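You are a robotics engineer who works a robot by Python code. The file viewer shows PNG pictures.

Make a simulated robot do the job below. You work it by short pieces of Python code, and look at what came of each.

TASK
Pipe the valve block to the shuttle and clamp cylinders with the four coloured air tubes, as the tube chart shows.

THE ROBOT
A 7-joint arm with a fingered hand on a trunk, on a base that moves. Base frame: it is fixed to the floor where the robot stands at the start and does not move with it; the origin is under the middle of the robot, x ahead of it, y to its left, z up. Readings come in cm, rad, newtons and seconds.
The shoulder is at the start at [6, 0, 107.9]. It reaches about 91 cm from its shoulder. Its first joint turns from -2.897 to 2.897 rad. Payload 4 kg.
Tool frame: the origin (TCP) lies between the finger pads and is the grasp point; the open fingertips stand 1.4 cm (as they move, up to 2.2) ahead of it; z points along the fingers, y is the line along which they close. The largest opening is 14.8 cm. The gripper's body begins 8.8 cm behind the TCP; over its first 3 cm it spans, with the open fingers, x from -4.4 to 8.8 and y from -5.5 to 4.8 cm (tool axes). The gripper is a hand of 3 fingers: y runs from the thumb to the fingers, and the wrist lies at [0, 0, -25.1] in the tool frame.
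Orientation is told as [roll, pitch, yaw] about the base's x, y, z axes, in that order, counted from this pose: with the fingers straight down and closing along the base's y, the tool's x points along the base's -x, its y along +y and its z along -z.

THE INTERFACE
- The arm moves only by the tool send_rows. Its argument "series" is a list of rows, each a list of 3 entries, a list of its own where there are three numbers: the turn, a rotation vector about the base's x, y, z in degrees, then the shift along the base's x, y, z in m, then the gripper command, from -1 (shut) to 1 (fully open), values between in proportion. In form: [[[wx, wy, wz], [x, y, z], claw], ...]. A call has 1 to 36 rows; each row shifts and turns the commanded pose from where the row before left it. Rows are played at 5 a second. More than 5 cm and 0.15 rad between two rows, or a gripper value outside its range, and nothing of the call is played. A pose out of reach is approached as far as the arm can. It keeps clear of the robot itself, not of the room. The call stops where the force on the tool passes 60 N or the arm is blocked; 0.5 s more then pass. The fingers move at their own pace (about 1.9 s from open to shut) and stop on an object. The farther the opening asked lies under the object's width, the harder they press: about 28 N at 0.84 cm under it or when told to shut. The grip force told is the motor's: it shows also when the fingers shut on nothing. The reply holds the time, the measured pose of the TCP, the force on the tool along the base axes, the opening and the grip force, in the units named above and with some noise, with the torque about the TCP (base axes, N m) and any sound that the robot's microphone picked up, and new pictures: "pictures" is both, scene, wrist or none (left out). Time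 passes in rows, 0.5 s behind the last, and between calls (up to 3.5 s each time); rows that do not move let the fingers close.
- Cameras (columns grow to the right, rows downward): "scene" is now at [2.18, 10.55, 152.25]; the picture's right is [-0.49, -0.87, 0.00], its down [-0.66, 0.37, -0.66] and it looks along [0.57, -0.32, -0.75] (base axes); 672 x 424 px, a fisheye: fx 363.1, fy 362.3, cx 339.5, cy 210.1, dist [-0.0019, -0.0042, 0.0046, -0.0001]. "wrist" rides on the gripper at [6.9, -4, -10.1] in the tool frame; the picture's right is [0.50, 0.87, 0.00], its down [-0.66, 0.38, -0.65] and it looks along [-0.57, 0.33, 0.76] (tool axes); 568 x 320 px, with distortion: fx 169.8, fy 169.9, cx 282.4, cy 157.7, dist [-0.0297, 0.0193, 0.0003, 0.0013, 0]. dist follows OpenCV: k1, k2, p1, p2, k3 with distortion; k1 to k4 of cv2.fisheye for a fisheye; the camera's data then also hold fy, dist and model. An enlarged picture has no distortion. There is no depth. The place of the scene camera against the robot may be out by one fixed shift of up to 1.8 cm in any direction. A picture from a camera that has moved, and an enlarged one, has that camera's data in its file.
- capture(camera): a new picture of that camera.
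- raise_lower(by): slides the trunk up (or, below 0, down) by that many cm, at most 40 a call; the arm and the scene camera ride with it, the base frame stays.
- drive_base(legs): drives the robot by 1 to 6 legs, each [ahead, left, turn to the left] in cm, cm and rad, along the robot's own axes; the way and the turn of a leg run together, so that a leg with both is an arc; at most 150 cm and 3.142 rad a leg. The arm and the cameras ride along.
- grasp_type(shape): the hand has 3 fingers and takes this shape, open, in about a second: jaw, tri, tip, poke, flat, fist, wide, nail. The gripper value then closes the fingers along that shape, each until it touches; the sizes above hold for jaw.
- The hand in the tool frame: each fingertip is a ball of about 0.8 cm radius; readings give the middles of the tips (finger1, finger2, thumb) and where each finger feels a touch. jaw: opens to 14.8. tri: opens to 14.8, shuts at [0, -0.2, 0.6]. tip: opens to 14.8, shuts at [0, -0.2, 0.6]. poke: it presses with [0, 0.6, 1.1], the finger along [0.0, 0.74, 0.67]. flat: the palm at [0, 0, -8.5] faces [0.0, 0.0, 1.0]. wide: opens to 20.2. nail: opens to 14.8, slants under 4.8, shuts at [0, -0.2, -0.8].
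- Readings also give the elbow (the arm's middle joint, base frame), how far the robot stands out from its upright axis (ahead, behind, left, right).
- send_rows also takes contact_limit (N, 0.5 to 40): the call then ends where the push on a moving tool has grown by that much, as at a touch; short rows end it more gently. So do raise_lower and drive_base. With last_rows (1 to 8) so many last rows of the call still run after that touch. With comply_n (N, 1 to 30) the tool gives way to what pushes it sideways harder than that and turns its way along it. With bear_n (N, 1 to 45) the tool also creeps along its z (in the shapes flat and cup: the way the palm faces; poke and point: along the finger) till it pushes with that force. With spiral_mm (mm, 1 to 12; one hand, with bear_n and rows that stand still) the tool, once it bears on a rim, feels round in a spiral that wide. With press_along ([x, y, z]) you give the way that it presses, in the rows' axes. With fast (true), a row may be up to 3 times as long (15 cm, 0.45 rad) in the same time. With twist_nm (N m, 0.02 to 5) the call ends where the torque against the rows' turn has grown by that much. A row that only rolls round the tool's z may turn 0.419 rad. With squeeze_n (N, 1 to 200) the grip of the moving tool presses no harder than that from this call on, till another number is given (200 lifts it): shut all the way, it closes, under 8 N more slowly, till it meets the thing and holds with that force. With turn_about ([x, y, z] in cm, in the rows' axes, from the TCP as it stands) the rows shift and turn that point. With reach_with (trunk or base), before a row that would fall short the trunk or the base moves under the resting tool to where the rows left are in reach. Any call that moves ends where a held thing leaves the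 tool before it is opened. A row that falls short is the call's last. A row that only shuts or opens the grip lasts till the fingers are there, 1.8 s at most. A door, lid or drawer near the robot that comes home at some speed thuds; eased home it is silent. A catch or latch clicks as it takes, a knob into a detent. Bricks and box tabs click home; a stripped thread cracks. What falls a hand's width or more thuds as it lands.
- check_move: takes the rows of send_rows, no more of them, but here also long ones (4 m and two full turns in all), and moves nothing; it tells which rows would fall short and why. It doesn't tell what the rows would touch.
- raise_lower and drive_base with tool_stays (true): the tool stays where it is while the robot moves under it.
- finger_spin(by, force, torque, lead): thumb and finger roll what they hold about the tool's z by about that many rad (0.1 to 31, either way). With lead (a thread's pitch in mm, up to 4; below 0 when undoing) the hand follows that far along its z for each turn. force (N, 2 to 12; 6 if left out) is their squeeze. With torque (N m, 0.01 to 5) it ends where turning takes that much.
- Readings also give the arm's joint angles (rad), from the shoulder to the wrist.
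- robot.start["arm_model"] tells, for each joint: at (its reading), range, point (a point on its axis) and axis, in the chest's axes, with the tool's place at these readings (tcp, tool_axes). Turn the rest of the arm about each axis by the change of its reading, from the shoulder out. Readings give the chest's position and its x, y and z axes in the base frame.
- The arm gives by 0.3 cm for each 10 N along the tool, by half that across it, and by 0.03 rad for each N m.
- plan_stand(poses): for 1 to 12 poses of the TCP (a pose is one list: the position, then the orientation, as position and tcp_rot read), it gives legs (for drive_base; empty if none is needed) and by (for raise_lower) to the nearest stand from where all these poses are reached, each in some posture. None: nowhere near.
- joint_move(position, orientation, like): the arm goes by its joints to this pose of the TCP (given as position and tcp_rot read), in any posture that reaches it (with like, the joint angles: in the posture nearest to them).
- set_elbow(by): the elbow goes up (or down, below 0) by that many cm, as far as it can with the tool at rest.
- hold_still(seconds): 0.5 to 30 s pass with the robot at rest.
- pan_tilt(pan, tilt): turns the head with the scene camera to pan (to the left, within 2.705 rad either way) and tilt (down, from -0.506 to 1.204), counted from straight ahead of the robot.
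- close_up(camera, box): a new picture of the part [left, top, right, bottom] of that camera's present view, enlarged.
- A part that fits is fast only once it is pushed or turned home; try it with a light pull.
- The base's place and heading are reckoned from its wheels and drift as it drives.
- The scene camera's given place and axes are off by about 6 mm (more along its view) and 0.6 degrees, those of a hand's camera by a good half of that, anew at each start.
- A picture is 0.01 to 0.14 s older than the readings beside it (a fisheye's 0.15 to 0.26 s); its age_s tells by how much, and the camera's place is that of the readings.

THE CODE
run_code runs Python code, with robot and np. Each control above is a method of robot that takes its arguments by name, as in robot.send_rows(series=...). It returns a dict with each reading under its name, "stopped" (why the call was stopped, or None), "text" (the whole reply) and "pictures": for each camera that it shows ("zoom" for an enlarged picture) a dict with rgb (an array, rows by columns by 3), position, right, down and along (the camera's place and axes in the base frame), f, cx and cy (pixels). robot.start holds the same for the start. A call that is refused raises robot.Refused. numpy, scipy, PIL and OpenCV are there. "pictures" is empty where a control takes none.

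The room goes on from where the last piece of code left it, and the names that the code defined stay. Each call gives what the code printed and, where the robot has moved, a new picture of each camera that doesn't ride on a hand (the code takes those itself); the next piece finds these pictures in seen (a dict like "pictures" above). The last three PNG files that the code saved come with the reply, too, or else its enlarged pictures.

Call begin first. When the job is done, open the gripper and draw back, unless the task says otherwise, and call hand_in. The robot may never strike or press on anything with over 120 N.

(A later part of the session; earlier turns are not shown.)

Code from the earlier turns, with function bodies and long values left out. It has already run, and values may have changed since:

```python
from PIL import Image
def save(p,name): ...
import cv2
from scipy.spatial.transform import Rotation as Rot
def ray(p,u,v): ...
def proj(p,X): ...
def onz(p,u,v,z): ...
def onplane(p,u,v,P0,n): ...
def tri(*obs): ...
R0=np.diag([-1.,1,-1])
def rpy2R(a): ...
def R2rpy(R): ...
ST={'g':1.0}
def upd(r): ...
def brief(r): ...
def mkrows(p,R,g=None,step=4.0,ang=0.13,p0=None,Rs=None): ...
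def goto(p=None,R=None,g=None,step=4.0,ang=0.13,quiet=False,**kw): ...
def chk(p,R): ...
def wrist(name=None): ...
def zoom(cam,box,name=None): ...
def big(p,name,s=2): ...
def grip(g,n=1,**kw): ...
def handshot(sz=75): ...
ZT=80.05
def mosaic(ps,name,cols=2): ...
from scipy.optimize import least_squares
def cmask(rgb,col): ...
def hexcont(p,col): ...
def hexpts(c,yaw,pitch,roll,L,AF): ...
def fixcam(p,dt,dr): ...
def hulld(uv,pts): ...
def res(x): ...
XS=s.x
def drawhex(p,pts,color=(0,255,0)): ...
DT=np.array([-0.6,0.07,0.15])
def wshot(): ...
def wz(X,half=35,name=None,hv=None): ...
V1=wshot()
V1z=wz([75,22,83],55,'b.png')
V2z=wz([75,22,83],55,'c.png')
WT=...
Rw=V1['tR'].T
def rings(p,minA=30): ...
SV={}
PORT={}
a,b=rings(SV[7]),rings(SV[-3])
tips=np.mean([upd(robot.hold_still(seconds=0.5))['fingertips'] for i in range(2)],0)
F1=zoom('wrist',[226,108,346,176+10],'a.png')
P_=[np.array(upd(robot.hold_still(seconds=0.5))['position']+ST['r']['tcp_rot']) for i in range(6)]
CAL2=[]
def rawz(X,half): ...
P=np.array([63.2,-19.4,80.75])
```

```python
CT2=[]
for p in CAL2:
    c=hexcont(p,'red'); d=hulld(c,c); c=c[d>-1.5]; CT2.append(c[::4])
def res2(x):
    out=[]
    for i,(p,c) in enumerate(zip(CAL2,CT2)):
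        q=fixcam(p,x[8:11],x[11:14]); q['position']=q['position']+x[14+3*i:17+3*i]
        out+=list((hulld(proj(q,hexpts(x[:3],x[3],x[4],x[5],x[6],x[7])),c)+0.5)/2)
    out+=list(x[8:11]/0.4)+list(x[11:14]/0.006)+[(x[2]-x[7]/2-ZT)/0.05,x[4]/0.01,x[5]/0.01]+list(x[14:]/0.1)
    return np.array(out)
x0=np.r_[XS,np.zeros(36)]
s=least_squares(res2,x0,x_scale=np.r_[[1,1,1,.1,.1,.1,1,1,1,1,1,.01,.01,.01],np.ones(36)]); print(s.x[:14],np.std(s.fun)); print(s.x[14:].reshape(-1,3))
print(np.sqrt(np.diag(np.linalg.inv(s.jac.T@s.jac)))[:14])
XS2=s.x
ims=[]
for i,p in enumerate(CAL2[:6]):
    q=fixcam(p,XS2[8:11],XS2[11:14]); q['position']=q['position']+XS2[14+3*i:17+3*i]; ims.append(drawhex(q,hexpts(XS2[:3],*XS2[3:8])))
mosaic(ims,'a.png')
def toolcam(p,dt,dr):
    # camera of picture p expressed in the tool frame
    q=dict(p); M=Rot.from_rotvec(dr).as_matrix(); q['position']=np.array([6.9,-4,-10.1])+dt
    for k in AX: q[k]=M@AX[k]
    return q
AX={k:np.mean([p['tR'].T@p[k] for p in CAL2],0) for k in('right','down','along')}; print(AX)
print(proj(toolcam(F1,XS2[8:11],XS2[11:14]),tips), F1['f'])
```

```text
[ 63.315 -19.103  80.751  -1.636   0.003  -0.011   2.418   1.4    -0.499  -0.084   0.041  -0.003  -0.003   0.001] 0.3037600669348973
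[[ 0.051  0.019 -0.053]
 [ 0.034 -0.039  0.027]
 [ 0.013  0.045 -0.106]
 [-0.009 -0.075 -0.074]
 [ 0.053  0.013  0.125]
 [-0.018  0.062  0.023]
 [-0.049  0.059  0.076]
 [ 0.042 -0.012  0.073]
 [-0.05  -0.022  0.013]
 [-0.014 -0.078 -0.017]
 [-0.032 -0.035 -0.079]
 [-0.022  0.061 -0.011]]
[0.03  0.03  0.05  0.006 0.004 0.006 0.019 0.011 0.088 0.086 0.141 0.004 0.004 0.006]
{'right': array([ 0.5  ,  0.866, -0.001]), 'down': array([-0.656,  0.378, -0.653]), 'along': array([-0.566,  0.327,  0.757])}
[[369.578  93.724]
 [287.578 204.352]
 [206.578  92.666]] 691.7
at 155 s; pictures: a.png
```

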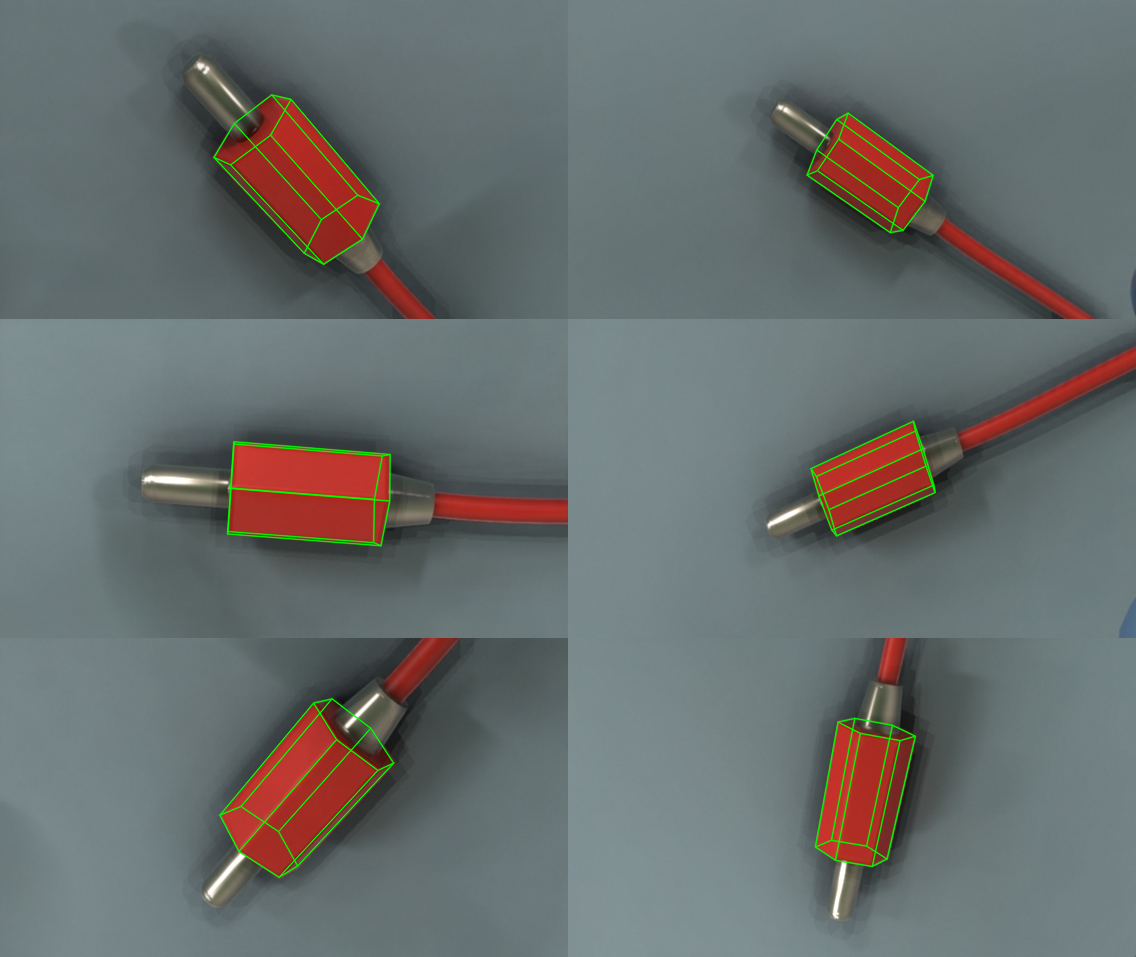

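```python
DT=XS2[8:11].copy(); DR=XS2[11:14].copy()
HL,HA=2.4,1.4
def dirv(a): return np.array([np.cos(a),np.sin(a),0.])
def rel(d=(0,0,0),w=(0,0,0),g=None,n=None,step=1.0,quiet=False,pad=0,**kw):
    if g is not None: ST['g']=g
    d=np.array(d,float); w=np.array(w,float)
    n=n or max(1,int(np.ceil(max(np.linalg.norm(d)/step,np.linalg.norm(w)/0.12))))
    rows=[[np.degrees(w/n).tolist(),(d/n/100).tolist(),float(ST['g'])]]*n+[[[0,0,0],[0,0,0],float(ST['g'])]]*pad
    r=upd(robot.send_rows(series=rows,**kw))
    if not quiet or r['stopped']: brief(r)
    return r
def hz(name=None,box=(216,90,376,180)):
    z=zoom('wrist',box,name); z['tp']=ST['p'].copy(); z['tR']=ST['R'].copy(); return fixcam(z,DT,DR)
c=XS2[:3].copy(); a=XS2[3]; f=dirv(a)
phi=0.1
T=c-1.5*f; T[2]=83.2
goto(T,rpy2R([0,0,a-np.pi/2+phi]),g=-0.5); grip(-0.5,3)
G0=hz()
r=rel([0,0,-1.6],step=0.2,contact_limit=3); print(r['fingertips'])
G1=hz()
mosaic([G0,G1],'a.png')
```

```text
t 155.3 pos [63.26, -17.45, 83.15] rot [0.005, 0.002, -3.105] F [-0.9, 0.1, 0.1] T [0.0, -0.01, -0.01] w 6.36 ff 0.0 stop None {}
t 158.4 pos [63.34, -17.55, 81.67] rot [0.003, 0.002, -3.105] F [-0.5, 1.2, 2.1] T [0.06, 0.0, -0.01] w 3.72 ff 0.0 stop None {}
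[[2.35, 1.43, 0.59], [-2.32, 1.39, 0.61], [-0.05, -2.65, 0.6]]
at 158 s; pictures: scene, a.png
```

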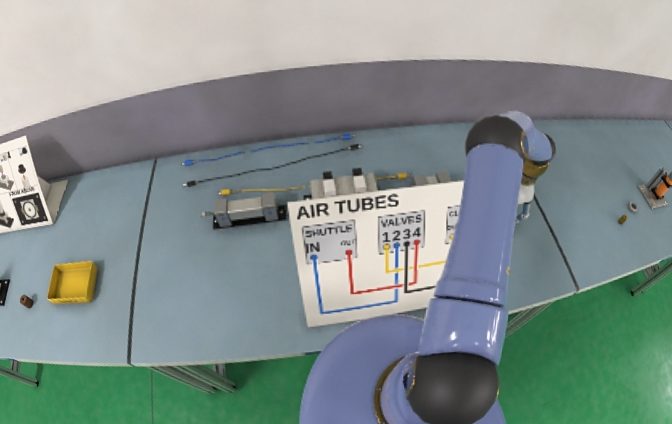

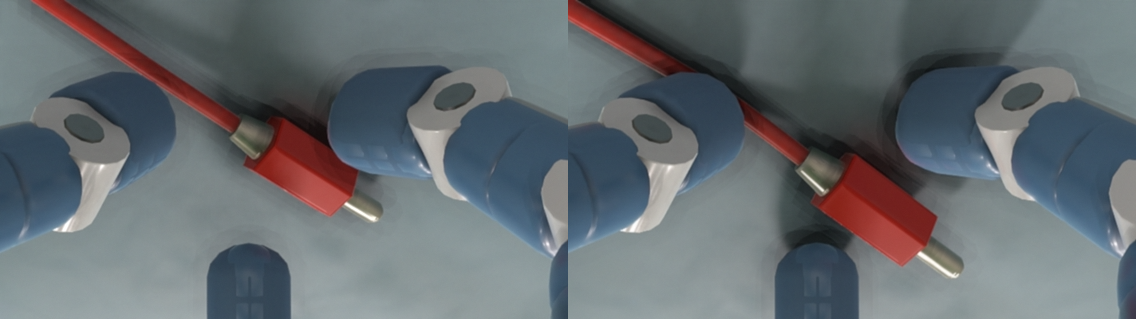

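```python
ims=[]
for g in [-0.66,-0.74,-0.82]:
    r=grip(g,3,squeeze_n=15); brief(r); print(r['fingertips']); ims.append(hz())
mosaic(ims,'a.png')
```

```text
t 159.9 pos [63.33, -17.6, 81.66] rot [0.003, 0.002, -3.105] F [-0.2, -1.5, 1.5] T [-0.01, -0.01, 0.03] w 2.44 ff 0.1 stop None {}
[[1.76, 0.93, 0.55], [-1.7, 0.98, 0.55], [0.0, -1.9, 0.48]]
t 161.2 pos [63.33, -17.59, 81.66] rot [0.003, 0.002, -3.105] F [-0.2, -1.7, 1.7] T [0.0, -0.07, 0.02] w 1.82 ff 0.1 stop None {}
[[1.49, 0.81, 0.65], [-1.48, 0.9, 0.59], [-0.04, -1.66, 0.44]]
t 162.5 pos [63.33, -17.6, 81.67] rot [0.003, 0.002, -3.105] F [0.0, -1.3, 1.5] T [0.04, -0.02, 0.0] w 1.14 ff 0.0 stop None {}
[[1.21, 0.69, 0.61], [-1.34, 0.73, 0.66], [-0.08, -1.44, 0.61]]
at 163 s; pictures: scene, a.png
```

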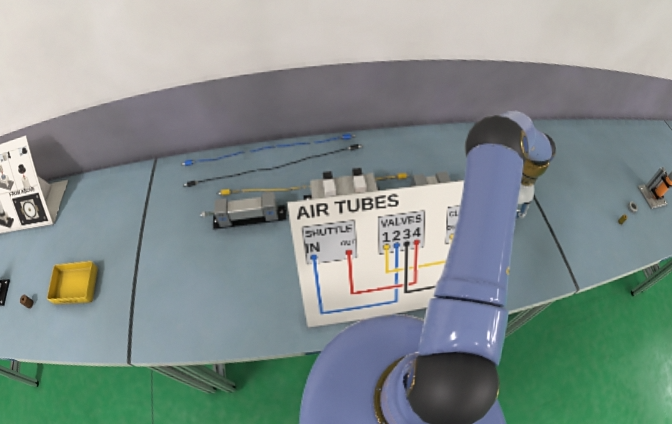

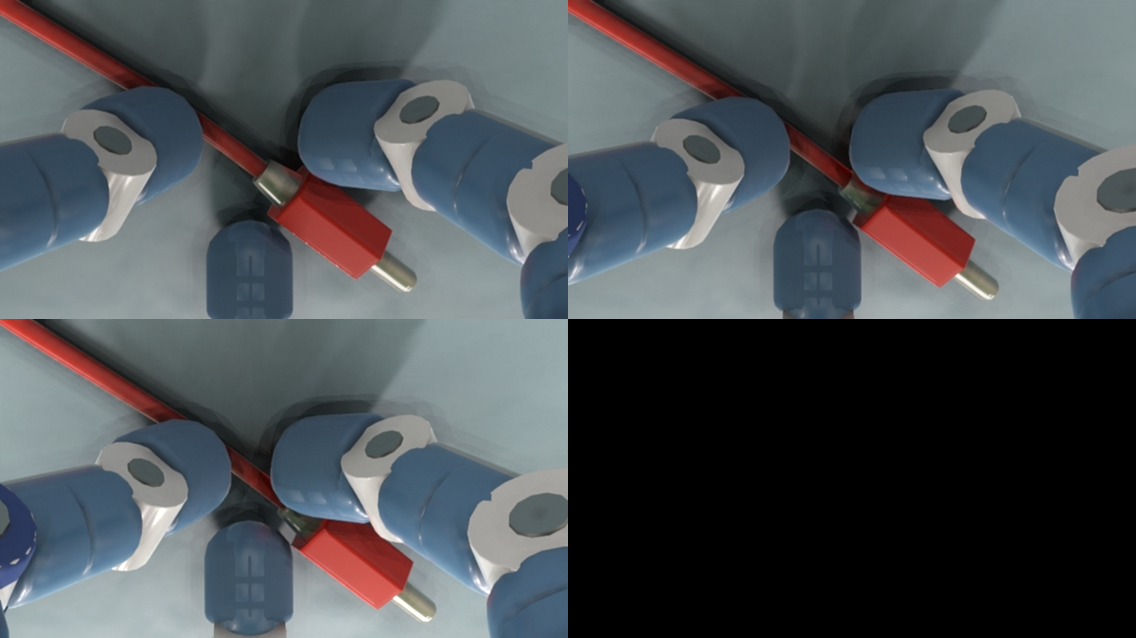

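```python
def fithex(p,col,x0,free=(0,1,3),prior=None,tool=False,mask=None):
    # x = cx,cy,cz,yaw,pitch,roll ; robust silhouette fit, occluded contour parts fall inside and are down-weighted
    m=cmask(p['rgb'],col)
    if mask is not None: m=m*mask
    m=cv2.morphologyEx(m,cv2.MORPH_OPEN,np.ones((3,3),np.uint8))
    k=int(0.55*p['f']/np.linalg.norm(np.array(x0[:3])-p['position']))|1
    mo=cv2.morphologyEx(m,cv2.MORPH_OPEN,cv2.getStructuringElement(cv2.MORPH_ELLIPSE,(k,k)))
    n,l,st,ce=cv2.connectedComponentsWithStats(mo); uv0=proj(p,x0[:3])[0]
    j=1+np.argmin(np.linalg.norm(ce[1:]-uv0,axis=1))
    near=cv2.dilate((l==j).astype(np.uint8),cv2.getStructuringElement(cv2.MORPH_ELLIPSE,(k//2|1,k//2|1)))
    m=m*near
    c=max(cv2.findContours(m,cv2.RETR_EXTERNAL,cv2.CHAIN_APPROX_NONE)[0],key=len)[:,0].astype(float)
    c=c[hulld(c,c)>-1.5][::2]
    x0=np.array(x0,float); free=list(free); best=None
    o=onz(p,*ce[j],x0[2]) if not tool else x0[:3]
    for dyaw in (0,0.3,-0.3):
        xs=x0.copy(); xs[:3]=o; xs[3]+=dyaw
        def r_(v):
            x=x0.copy(); x[free]=v
            d=hulld(proj(p,hexpts(x[:3],x[3],x[4],x[5],HL,HA)),c)+0.5
            d=np.where(d<0,-2*np.sqrt(np.log1p((d/2)**2)),d)
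            return np.r_[d,(v-x0[free])/np.array(prior)] if prior is not None else d
        s=least_squares(r_,xs[free],x_scale=np.array([1,1,1,.3,.3,.3])[free])
        if best is None or s.cost<best.cost: best=s
    x=x0.copy(); x[free]=best.x
    return x,np.sqrt(2*best.cost/len(c))
out=[]
for p in [G0,G1]+ims:
    x,e=fithex(p,'red',[*c,a,0,0]); print(x,e,p['tR'].T@(x[:3]-p['tp'])); out.append(drawhex(p,hexpts(x[:3],*x[3:],HL,HA)))
mosaic(out,'a.png')
```

```text
[ 63.302 -19.087  80.751  -1.646   0.      0.   ] 0.7880473119267506 [-0.013  1.63   2.384]
[ 63.139 -19.339  80.751  -1.739   0.      0.   ] 1.1055878298996922 [-0.268  1.778  0.924]
[ 63.092 -20.109  80.751  -1.733   0.      0.   ] 0.9830780681909665 [-0.332  2.496  0.916]
[ 63.087 -20.605  80.751  -1.743   0.      0.   ] 1.5698482309536934 [-0.355  3.002  0.917]
[ 63.055 -20.85   80.751  -1.744   0.      0.   ] 1.6860800236447584 [-0.396  3.235  0.928]
at 163 s; pictures: a.png
```

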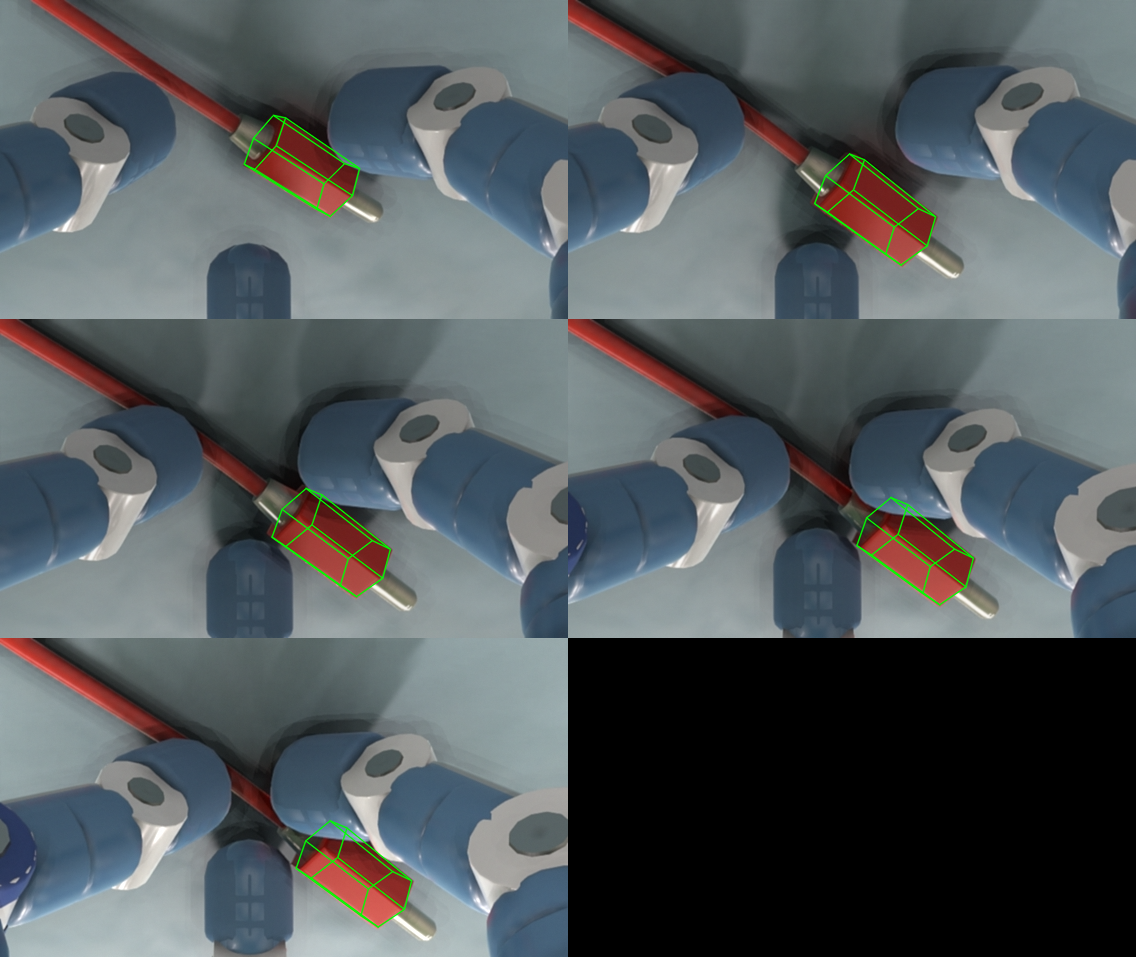

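```python
rel([0,0,1.6],step=0.4,quiet=True); grip(-0.6,3)
p=hz(); x,e=fithex(p,'red',[63.05,-20.85,80.75,-1.74,0,0]); print(x,e)
c=x[:3]; a=x[3]; f=dirv(a)
T=c-1.0*f; T[2]=83.3
goto(T,rpy2R([0,0,a-np.pi/2]))
def look(col,x0,draw=None,free=(0,1,3),prior=None):
    p=hz(); x,e=fithex(p,col,x0,free,prior); 
    t=p['tR'].T@(x[:3]-p['tp']); ax=p['tR'].T@(Rot.from_euler('yz',[x[4],x[3]]).apply([1,0,0]))
    print('plug',x,'err %.2f'%e,'in tool',t,'axis',ax)
    if draw is not None: draw.append(drawhex(p,hexpts(x[:3],*x[3:],HL,HA)))
    return x,t,ax
D=[]
x,t,ax=look('red',x,D)
d=ST['R']@np.array([t[0],t[1]-1.0,0]); d[2]=0
rel(d,pad=1); x,t,ax=look('red',x,D)
r=rel([0,0,81.68-ST['p'][2]],step=0.2,contact_limit=3); print(r['fingertips']); x,t,ax=look('red',x,D)
r=grip(-0.76,3); brief(r); print(r['fingertips']); x,t,ax=look('red',x,D)
mosaic(D,'a.png')
```

```text
[ 63.341 -20.079  80.75   -1.668   0.      0.   ] 1.4740144337467846
t 166.3 pos [63.37, -18.99, 83.35] rot [-0.002, -0.002, 3.048] F [0.7, -1.0, -0.1] T [0.0, 0.04, -0.02] w 2.67 ff 0.0 stop None {}
plug [ 63.401 -20.178  80.75   -1.661   0.      0.   ] err 0.80 in tool [0.147 1.185 2.597] axis [ 0.004  1.    -0.002]
t 167.0 pos [63.43, -19.06, 83.39] rot [-0.002, -0.002, 3.048] F [-0.3, 0.3, -0.1] T [-0.02, -0.02, 0.0] w 2.67 ff 0.0 stop None {}
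plug [ 63.339 -20.192  80.75   -1.663   0.      0.   ] err 0.76 in tool [0.02  1.141 2.638] axis [ 0.001  1.    -0.002]
t 169.6 pos [63.44, -19.25, 81.82] rot [-0.002, -0.002, 3.048] F [1.1, -0.1, 0.9] T [-0.03, -0.03, -0.01] w 3.02 ff 0.1 stop stopped in row 9: the force on the tool changed by as much as was asked; the commanded pose now lies on the row's line, as far along as the tool got {}
[[1.94, 1.18, 0.59], [-2.03, 1.15, 0.6], [0.0, -2.25, 0.51]]
plug [ 63.07  -20.336  80.75   -1.777   0.      0.   ] err 1.67 in tool [-0.264  1.118  1.068] axis [-0.113  0.994 -0.002]
t 171.1 pos [63.44, -19.26, 81.84] rot [-0.002, 0.0, 3.048] F [0.5, -0.8, 0.6] T [0.01, -0.02, 0.0] w 1.73 ff 0.0 stop None {}
[[1.57, 0.93, 0.6], [-1.48, 0.86, 0.66], [-0.02, -1.62, 0.66]]
plug [ 63.217 -20.757  80.75   -1.744   0.      0.   ] err 1.71 in tool [-0.082  1.513  1.087] axis [-0.079  0.997 -0.002]
at 171 s; pictures: scene, a.png
```

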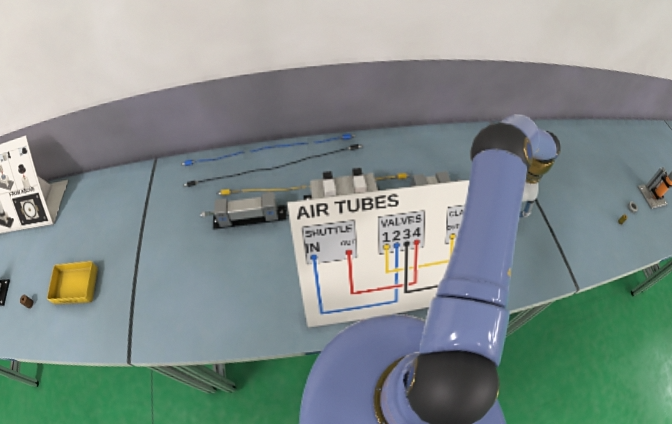

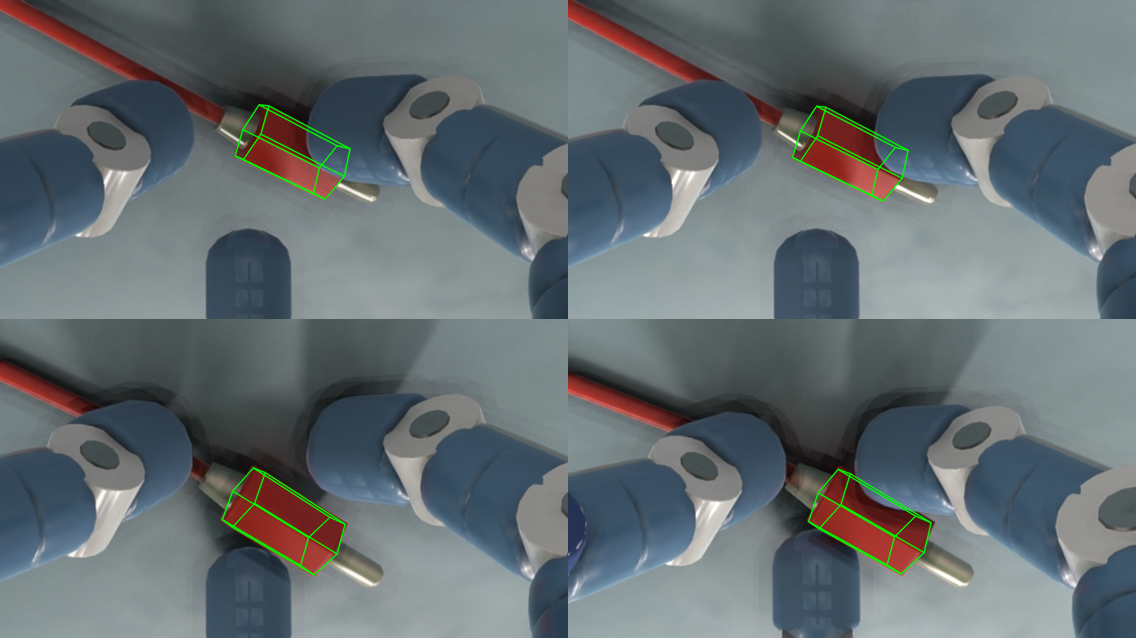

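```python
D=[]
r=grip(-0.86,3); brief(r); print(r['fingertips'])
x,t,ax=look('red',x,D,free=(0,1,2,3,4,5),prior=[1,1,.3,1,1,.3])
r=rel([0,0,3],step=0.5,pad=2); print(r['fingertips'])
x1=x.copy(); x1[2]+=3
x,t,ax=look('red',x1,D,free=(0,1,2,3,4,5),prior=[1,1,.3,1,1,.3])
mosaic(D,'a.png'); print(r['text'])
```

```text
t 173.3 pos [63.45, -19.25, 81.84] rot [0.0, 0.0, 3.048] F [0.5, -0.7, 1.3] T [-0.02, -0.04, -0.01] w 1.49 ff 4.8 stop None {'touch': [[0.65, 0.59, 0.84], [-0.64, 0.55, 0.79], None]}
[[1.08, 0.52, 0.52], [-1.21, 0.43, 0.47], [-0.06, -1.04, 0.33]]
plug [ 63.115 -20.844  80.597  -1.728  -0.018  -0.071] err 0.93 in tool [-0.185  1.618  1.243] axis [-0.064  0.998 -0.018]
t 174.3 pos [63.58, -19.33, 82.3] rot [-0.002, 0.0, 3.048] F [0.3, -0.6, 0.3] T [-0.01, 0.02, 0.01] w 1.35 ff 10.5 stop stopped in row 3: the held thing left the tool; the commanded pose is now the measured one {'touch': [[0.58, 0.49, 1.02], [-0.69, 0.53, 1.05], [0.11, -0.55, 0.93]]}
[[1.09, 0.33, 0.41], [-1.13, 0.4, 0.43], [0.0, -0.8, 0.23]]
plug [ 63.64  -21.094  82.869  -1.169  -0.116  -0.124] err 3.06 in tool [ 0.224  1.75  -0.572] axis [ 0.472  0.874 -0.117]
clock: 174.3
position: [63.58, -19.33, 82.3]
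tcp_rot: [-0.002, 0.0, 3.048]
force: [0.3, -0.6, 0.3]
wrist_torque: [-0.01, 0.02, 0.01]
grip_width: 1.35
finger_force: 10.5
shape: jaw
fingertips: [[1.09, 0.33, 0.41], [-1.13, 0.4, 0.43], [0.0, -0.8, 0.23]]
touch: [[0.58, 0.49, 1.02], [-0.69, 0.53, 1.05], [0.11, -0.55, 0.93]]
joint angles: [0.473, 1.267, -0.689, 1.098, 0.787, 1.026, 0.466]
elbow: [50.75, 6.8, 121.93]
joints allow a turn about the tool's z of: [2.618, -4.189]
trunk travel left (down, up): [-58.2, 0.8]
robot x, y, heading: [16.69, 24.42, -0.003]
stands out: [57.0, 32.1, 32.4, 48.3]
chest position: [16.39, 24.17, 114.64]
chest axes: [[1.0, -0.0028, 0.0], [0.0028, 1.0, 0.0], [0.0, 0.0, 1.0]]
head pan, tilt: [-0.201, 0.951]
stopped in row 3: the held thing left the tool; the commanded pose is now the measured one
at 174 s; pictures: scene, a.png
```

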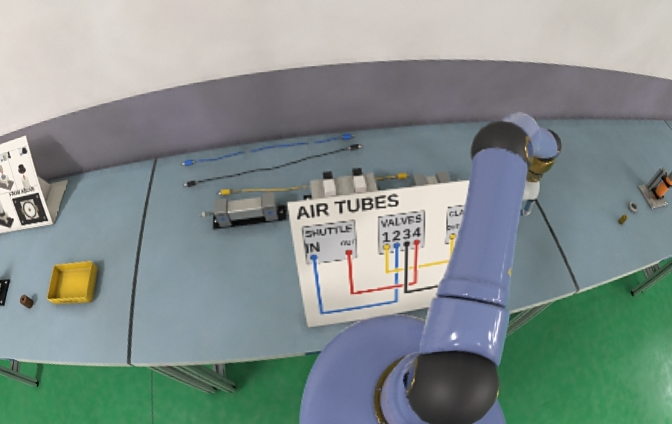

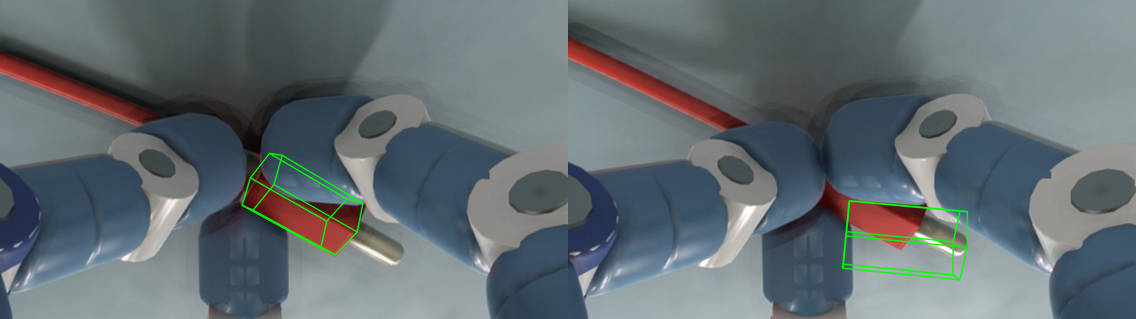

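```python
grip(-0.4,3); rel([0,0,4],quiet=True)
p=wz([63.3,-20.5,80.75],50); xr,e=fithex(p,'red',[63.3,-20.5,80.75,-1.7,0,0]); print(xr,e)
goto([66,-19,100],quiet=True,g=1)
goto([64,-12,118],rpy2R([0,0,-2.2]),quiet=True)
K=[]
for pos,yaw in [([62,2,118],-2.2),([66,8,116],-3.6),([66,30,116],-3.6),([60,32,118],-5.0)]:
    goto(pos,rpy2R([0,0,yaw]),quiet=True); upd(robot.hold_still(seconds=0.5)); K.append(wshot()); print(ST['p'],ST['r']['joint angles'])
Image.fromarray(np.vstack([cv2.resize(k['rgb'],None,fx=2,fy=2,interpolation=cv2.INTER_CUBIC) for k in K[:2]])).save('a.png')
Image.fromarray(np.vstack([cv2.resize(k['rgb'],None,fx=2,fy=2,interpolation=cv2.INTER_CUBIC) for k in K[2:]])).save('b.png')
```

```text
[ 63.482 -20.662  80.75   -1.616   0.      0.   ] 0.5193976817576781
[ 61.81   1.91 117.93] [-0.058, 0.349, -0.747, 1.497, 0.241, 1.389, -0.077]
[ 66.26   8.   115.81] [-0.335, 0.487, -0.986, 1.48, 0.407, 1.398, 1.363]
[ 65.62  30.17 116.16] [-0.904, 0.367, -0.986, 1.607, 0.312, 1.335, 1.901]
[ 60.16  31.86 118.  ] [-1.393, 0.653, -1.73, 1.754, 0.644, 1.517, 3.012]
at 190 s; pictures: scene, a.png, b.png
```

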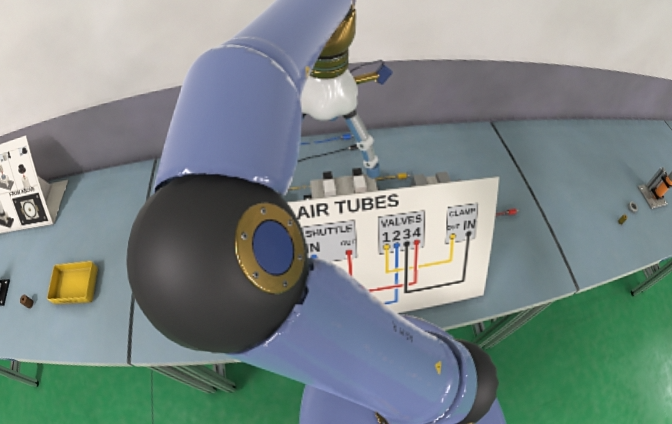

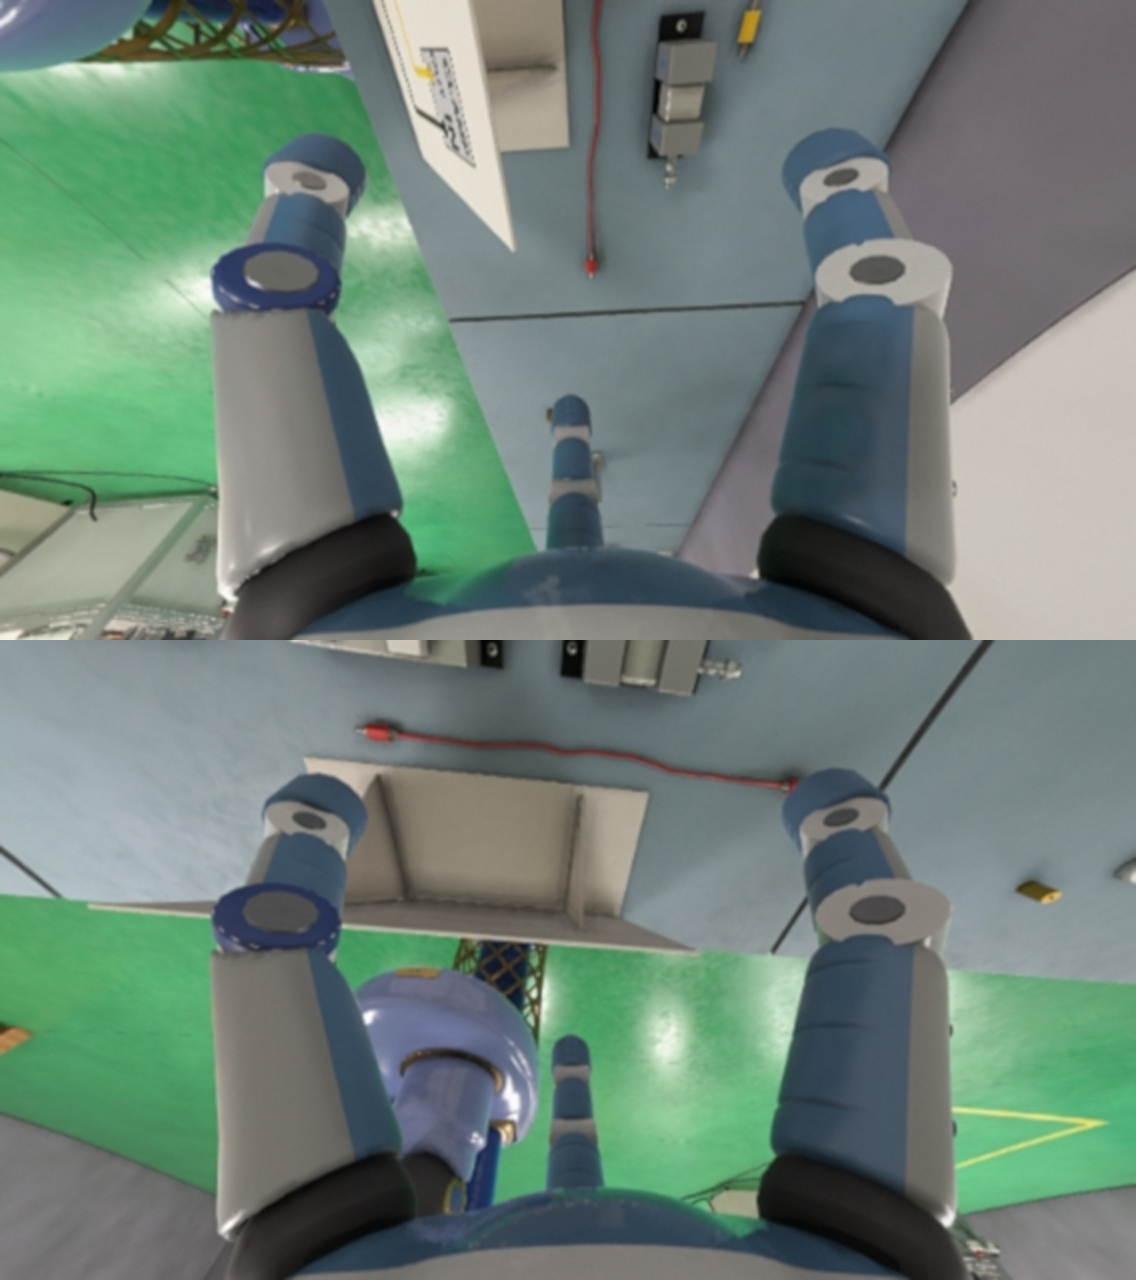

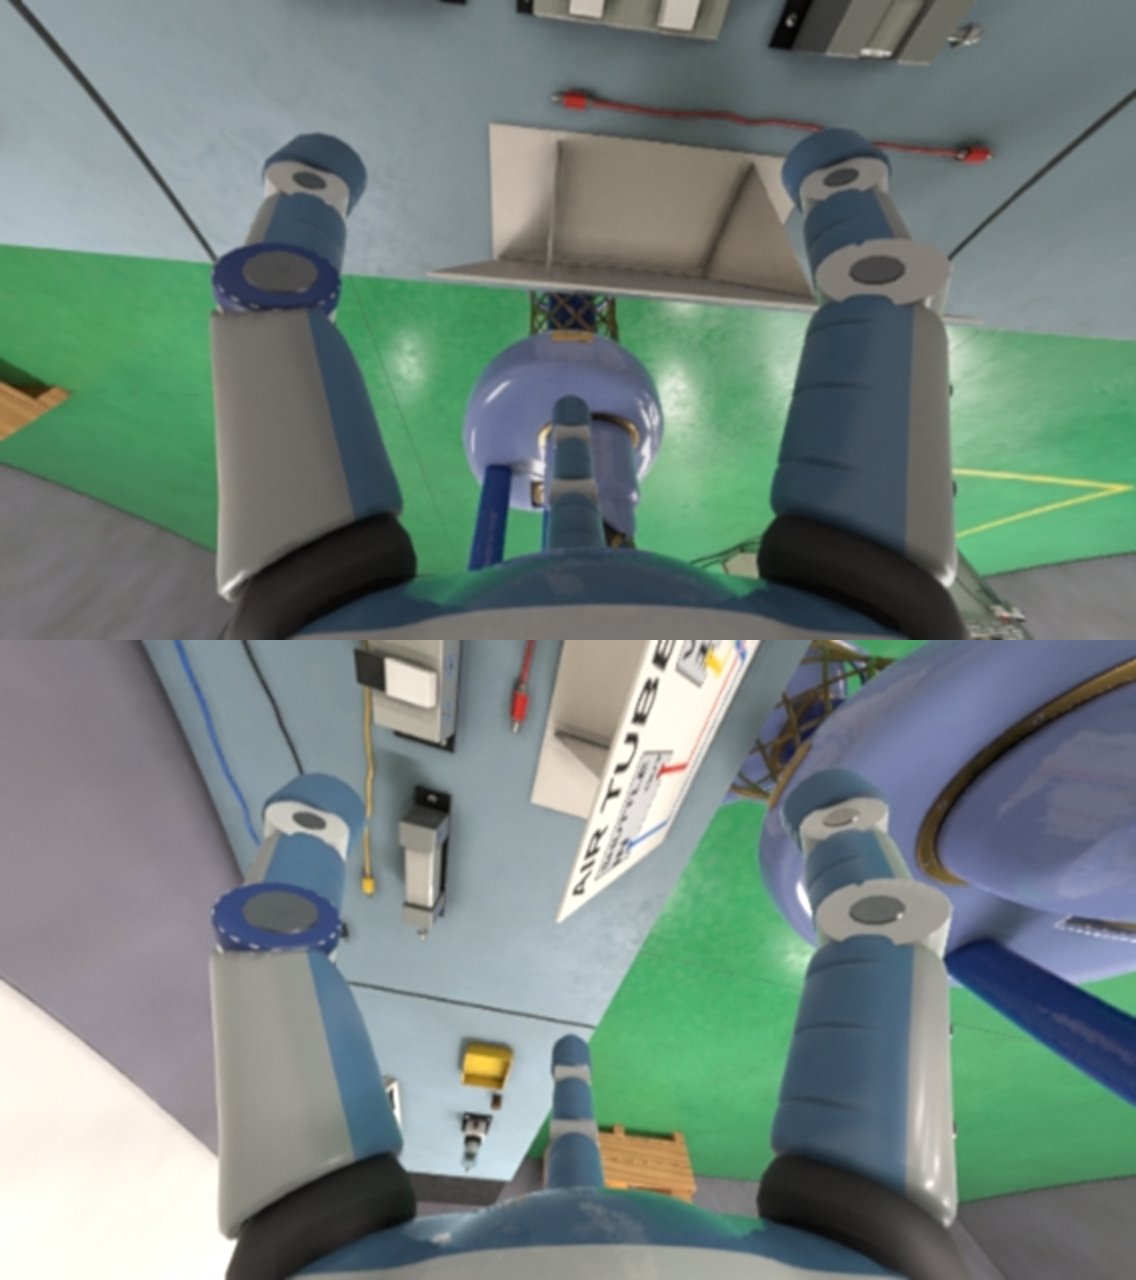

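```python
def k_(i,u,v): return (K[i],u/2-.25,(v-640*(i%2))/2-.25)
CARD={}
for nm,obs in dict(TR=[k_(0,515,251),k_(1,697,952),k_(2,980,322)],TL=[k_(1,88,906),k_(2,428,273),k_(3,558,922)],BR=[k_(0,569,147),k_(1,648,792)],BL=[k_(1,304,758),k_(2,490,124),k_(3,531,802)],FR=[k_(0,423,160),k_(1,620,917)],FL=[k_(2,496,261),k_(3,663,841)],gR=[k_(0,555,67),k_(1,581,796),k_(2,753,163)],gL=[k_(1,379,776),k_(2,561,141),k_(3,556,733)]).items():
    X,e=tri(*obs); CARD[nm]=X; print(nm,X,e)
print('neigh',onz(*k_(1,1038,892),ZT+.5),onz(*k_(1,1130,873),ZT+.5),'tray',onz(*k_(3,487,1050),ZT+1), 'gapL',onz(*k_(3,594,1028),ZT),'gapR',onz(*k_(1,773,950),ZT))
goto([60,25,118],rpy2R([0,0,-3.6]),quiet=True); goto([62,18,118],rpy2R([0,0,-1.616])); print(ST['r']['joint angles'],ST['r']['elbow'])
```

```text
TR [ 57.58   -2.435 106.503] [0.081 0.085 0.01 ]
TL [ 59.545  39.379 106.851] [0.15  0.137 0.178]
BR [61.713 -2.701 79.833] [0.128 0.128]
BL [63.547 39.163 80.974] [0.097 0.088 0.105]
FR [41.328 -2.543 78.451] [0.062 0.062]
FL [44.631 39.765 81.26 ] [0.046 0.046]
gR [61.036  5.972 80.641] [0.077 0.083 0.158]
gL [62.146 30.723 81.172] [0.087 0.105 0.02 ]
neigh [ 50.951 -63.847  80.55 ] [ 54.126 -71.747  80.55 ] tray [64.249 97.875 81.05 ] gapL [41.181 84.636 80.05 ] gapR [ 37.05  -30.618  80.05 ]
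t 196.6 pos [61.95, 18.1, 117.96] rot [0.004, 0.0, -1.62] F [-1.0, 0.8, 0.2] T [0.0, -0.02, 0.01] w 14.76 ff 0.2 stop None {}
[-0.702, 0.202, -0.981, 1.7, 0.175, 1.33, -0.267] [30.93, 27.52, 147.32]
at 197 s; pictures: scene
```

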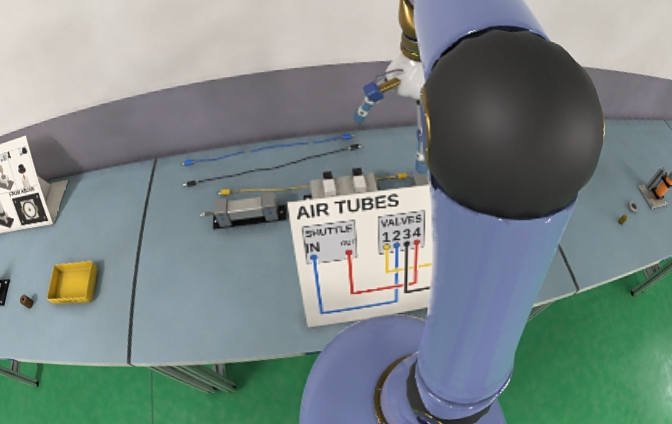

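```python
goto([69,18.1,112],quiet=True); goto([69,18.1,107.1])
C0=zoom('scene',[270,170,370,270])
log=[]
for i in range(6):
    r=rel([-0.4,0,0],step=0.2,contact_limit=4,pad=3); print(r.get('mean force'),r['fingertips'][2])
    if r['stopped']: break
C1=zoom('scene',[270,170,370,270])
rel([2.5,0,0],step=0.4,pad=2)
C2=zoom('scene',[270,170,370,270])
mosaic([C0,C1,C2],'a.png',3)
```

```text
t 199.0 pos [68.8, 18.0, 107.26] rot [0.002, 0.001, -1.62] F [-0.6, -0.4, -0.1] T [-0.01, -0.01, 0.03] w 14.76 ff 0.0 stop None {}
t 200.2 pos [68.59, 18.0, 107.3] rot [0.002, 0.001, -1.62] F [-0.2, 0.8, 0.2] T [0.01, 0.03, 0.01] w 14.76 ff 0.1 stop None {}
[0.34, -0.02, 0.16] [-0.05, -8.21, 0.65]
t 201.4 pos [68.0, 18.02, 107.22] rot [0.002, 0.001, -1.62] F [0.9, -0.1, 1.4] T [-0.03, 0.01, 0.03] w 14.76 ff 0.0 stop None {}
[-0.21, 0.12, 0.11] [-0.05, -8.21, 0.65]
t 202.6 pos [67.61, 17.97, 107.12] rot [0.002, 0.0, -1.62] F [-0.1, 0.4, -0.1] T [0.03, 0.03, -0.02] w 14.76 ff 0.1 stop None {}
[0.07, 0.17, -0.05] [-0.05, -8.21, 0.65]
t 203.8 pos [67.3, 18.07, 107.21] rot [0.002, 0.0, -1.62] F [1.3, -0.6, 0.2] T [-0.03, 0.05, 0.04] w 14.72 ff 0.0 stop None {'touch': [None, None, [0.04, -8.91, 0.82]]}
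[0.73, -0.16, 0.44] [-0.05, -8.21, 0.65]
t 205.0 pos [66.92, 18.04, 107.16] rot [0.002, 0.001, -1.62] F [1.0, 0.3, 0.4] T [-0.03, -0.03, 0.03] w 14.8 ff 0.1 stop None {'touch': [None, None, [0.06, -9.01, 0.71]]}
[0.28, -0.06, 0.06] [-0.05, -8.21, 0.65]
t 206.2 pos [66.45, 18.03, 107.19] rot [0.002, 0.0, -1.62] F [0.5, 0.3, 0.4] T [-0.02, 0.01, -0.01] w 14.8 ff 0.1 stop None {'touch': [None, None, [0.01, -8.95, 0.79]]}
[0.41, 0.09, 0.3] [-0.05, -8.21, 0.65]
t 208.1 pos [68.88, 18.08, 107.24] rot [0.002, 0.001, -1.62] F [0.5, -0.1, 0.5] T [0.03, -0.02, 0.01] w 14.8 ff 0.0 stop None {}
at 208 s; pictures: scene
```

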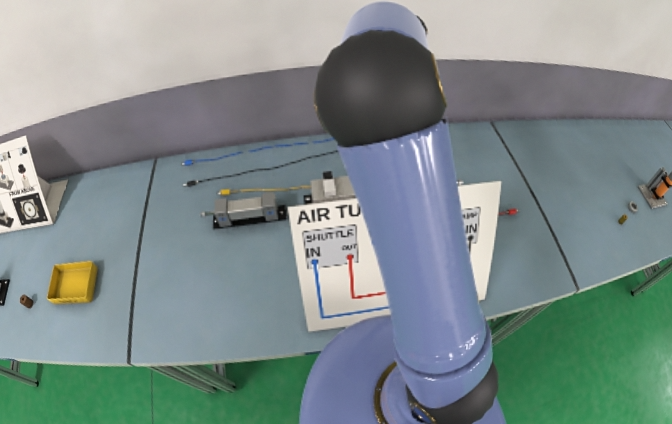

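```python
goto([66,18,118],quiet=True)
r=upd(robot.drive_base(legs=[[-4,-28,0]])); brief(r); print(r['robot x, y, heading'])
PSI=-0.045
def Rz(a): return Rot.from_euler('z',a).as_matrix()
def Ry(a): return Rot.from_euler('y',a).as_matrix()
def Rx(a): return Rot.from_euler('x',a).as_matrix()
RC=Rz(PSI)@Ry(np.radians(29.7))@Rz(-np.pi/2)@R0
print(RC)
top=np.array([57.6,18.5,106.6])
chk(top-RC[:,2]*5,RC)
r=robot.pan_tilt(pan=-0.3,tilt=0.9)
```

```text
t 212.5 pos [61.94, -10.57, 117.85] rot [0.002, 0.001, -1.624] F [-0.2, 0.1, -0.9] T [0.04, -0.03, 0.0] w 14.8 ff 0.1 stop None {}
[12.08, -4.47, -0.008]
[[ 0.045  0.868 -0.495]
 [ 0.999 -0.039  0.022]
 [ 0.    -0.495 -0.869]]
every row is in reach
fingertips at the last pose, as now bent (base frame): [[63.6, 25.2, 108.4], [62.9, 11.1, 108.4], [52.6, 18.6, 114.5]]
at 214 s; pictures: scene
```

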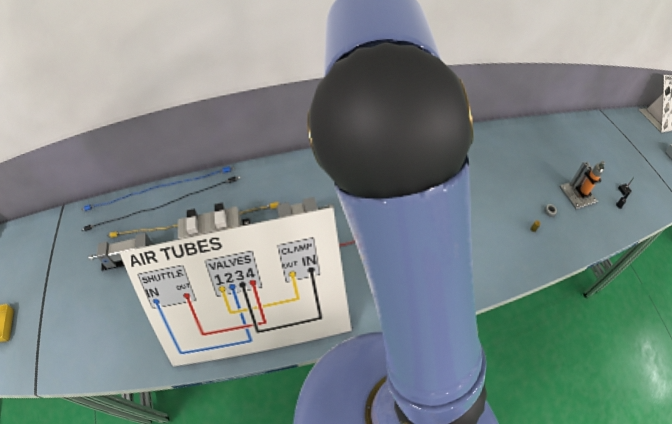

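```python
goto([62,10,117],quiet=True,g=-0.3)
goto(top-RC[:,2]*4,RC); print(ST['r']['joint angles'],ST['r']['elbow'])
Wc=wshot(); im=Wc['rgb'].copy()
for q in proj(Wc,[top+Rz(PSI)@[0,d,0] for d in np.arange(-21,22,3)]): cv2.circle(im,(int(round(q[0])),int(round(q[1]))),1,(255,0,0),-1)
big({'rgb':im},'a.png')
```

```text
t 218.1 pos [59.51, 18.44, 110.11] rot [-0.519, -0.001, -1.614] F [0.2, 0.4, -0.8] T [-0.01, 0.02, 0.0] w 5.21 ff 0.0 stop None {}
[-0.728, 0.831, -0.654, 1.079, 0.571, 1.881, 0.188] [40.0, 11.97, 135.35]
at 218 s; pictures: scene, a.png
```

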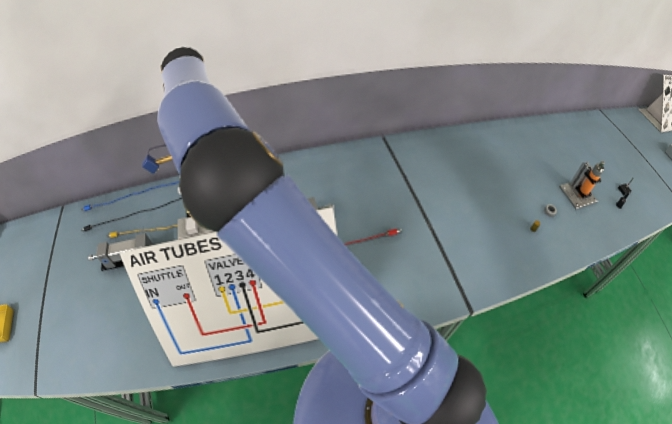

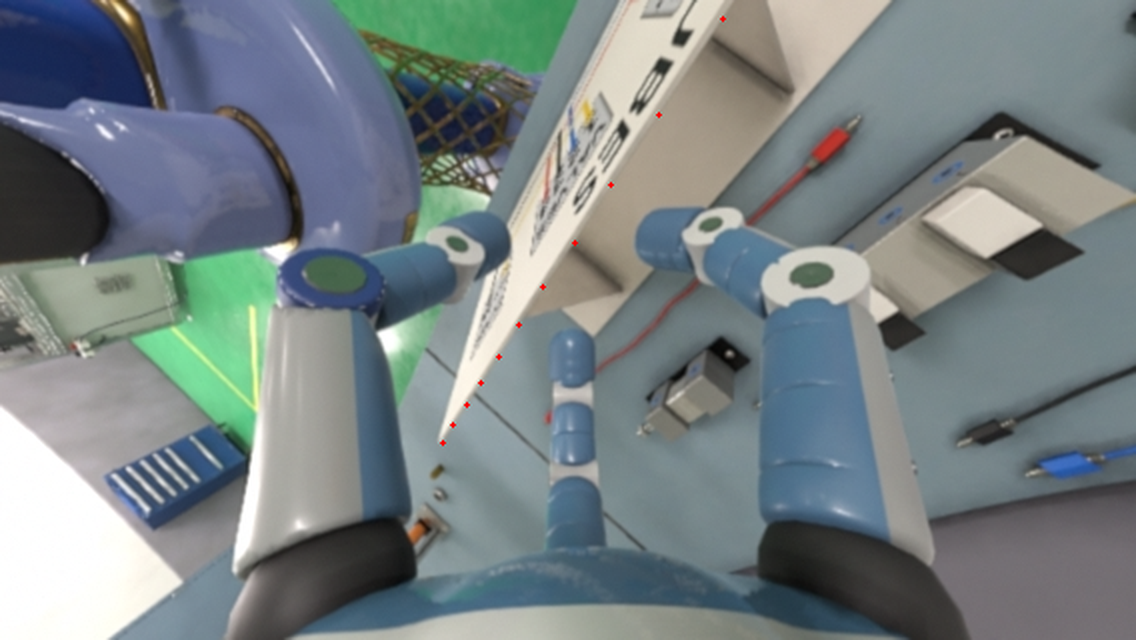

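```python
r=rel(RC[:,2]*8.0-RC[:,1]*0.1,step=1.0,contact_limit=3)
r=grip(-1,3,squeeze_n=25); brief(r); print(r['fingertips']); PCARD=ST['p'].copy()
Wa=wshot()
r=rel([0,0,2.5],step=0.5,pad=4); print(r.get('mean force'),r['fingertips'])
Wb=wshot()
Image.fromarray(np.vstack([cv2.resize(k['rgb'],None,fx=1.5,fy=1.5,interpolation=cv2.INTER_CUBIC) for k in (Wa,Wb)])).save('a.png')
```

```text
t 221.7 pos [55.33, 18.62, 103.28] rot [-0.522, 0.002, -1.615] F [-0.3, -0.6, 0.1] T [-0.02, -0.01, 0.01] w 5.21 ff 0.0 stop None {}
t 225.1 pos [55.46, 18.71, 103.1] rot [-0.517, -0.001, -1.615] F [0.0, 0.0, -0.2] T [0.01, -0.01, -0.02] w 0.24 ff 24.8 stop None {'touch': [None, None, [0.02, -0.43, 0.5]]}
[[0.55, 0.31, 0.55], [-0.48, 0.37, 0.5], [-0.01, -0.93, 0.46]]
t 227.0 pos [55.5, 18.62, 105.75] rot [-0.514, 0.001, -1.614] F [-0.9, -0.5, -2.2] T [-0.02, -0.11, 0.02] w 0.28 ff 25.2 stop None {'touch': [None, None, [0.01, -0.42, 0.52]]}
[-0.18, -0.15, -2.41] [[0.55, 0.31, 0.55], [-0.48, 0.37, 0.5], [-0.01, -0.93, 0.46]]
at 227 s; pictures: scene, a.png
```

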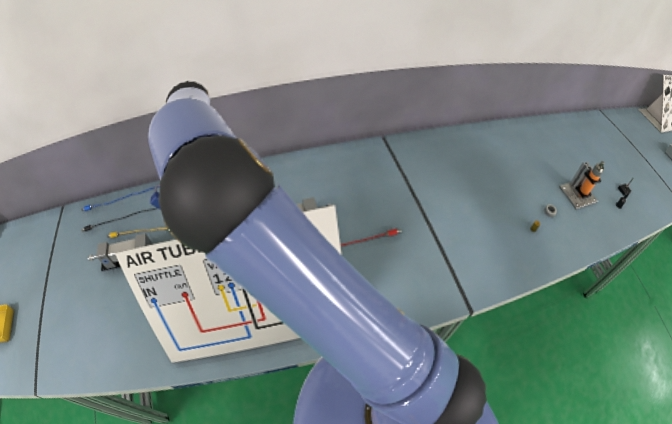

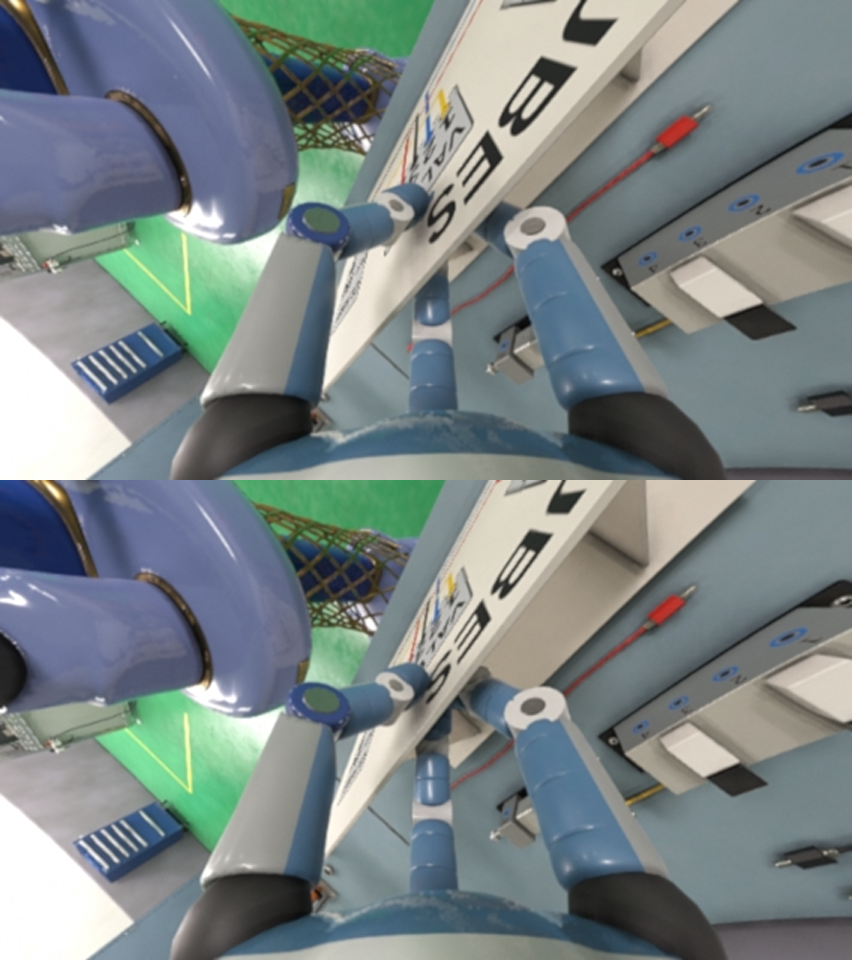

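```python
r=upd(robot.hold_still(seconds=1.0)); brief(r); print(r['mean force'])
Wc=wshot()
Image.fromarray(np.vstack([cv2.resize(k['rgb'],None,fx=1.5,fy=1.5,interpolation=cv2.INTER_CUBIC) for k in (Wb,Wc)])).save('a.png')
z=zoom('scene',[100,230,260,390],'b.png')
```

```text
t 228.0 pos [55.49, 18.62, 105.75] rot [-0.514, 0.001, -1.614] F [-0.2, -0.2, -2.1] T [-0.02, -0.1, 0.02] w 0.28 ff 25.2 stop None {'touch': [None, None, [-0.01, -0.38, 0.56]]}
[-0.07, 0.06, -2.85]
at 228 s; pictures: scene, a.png, b.png
```

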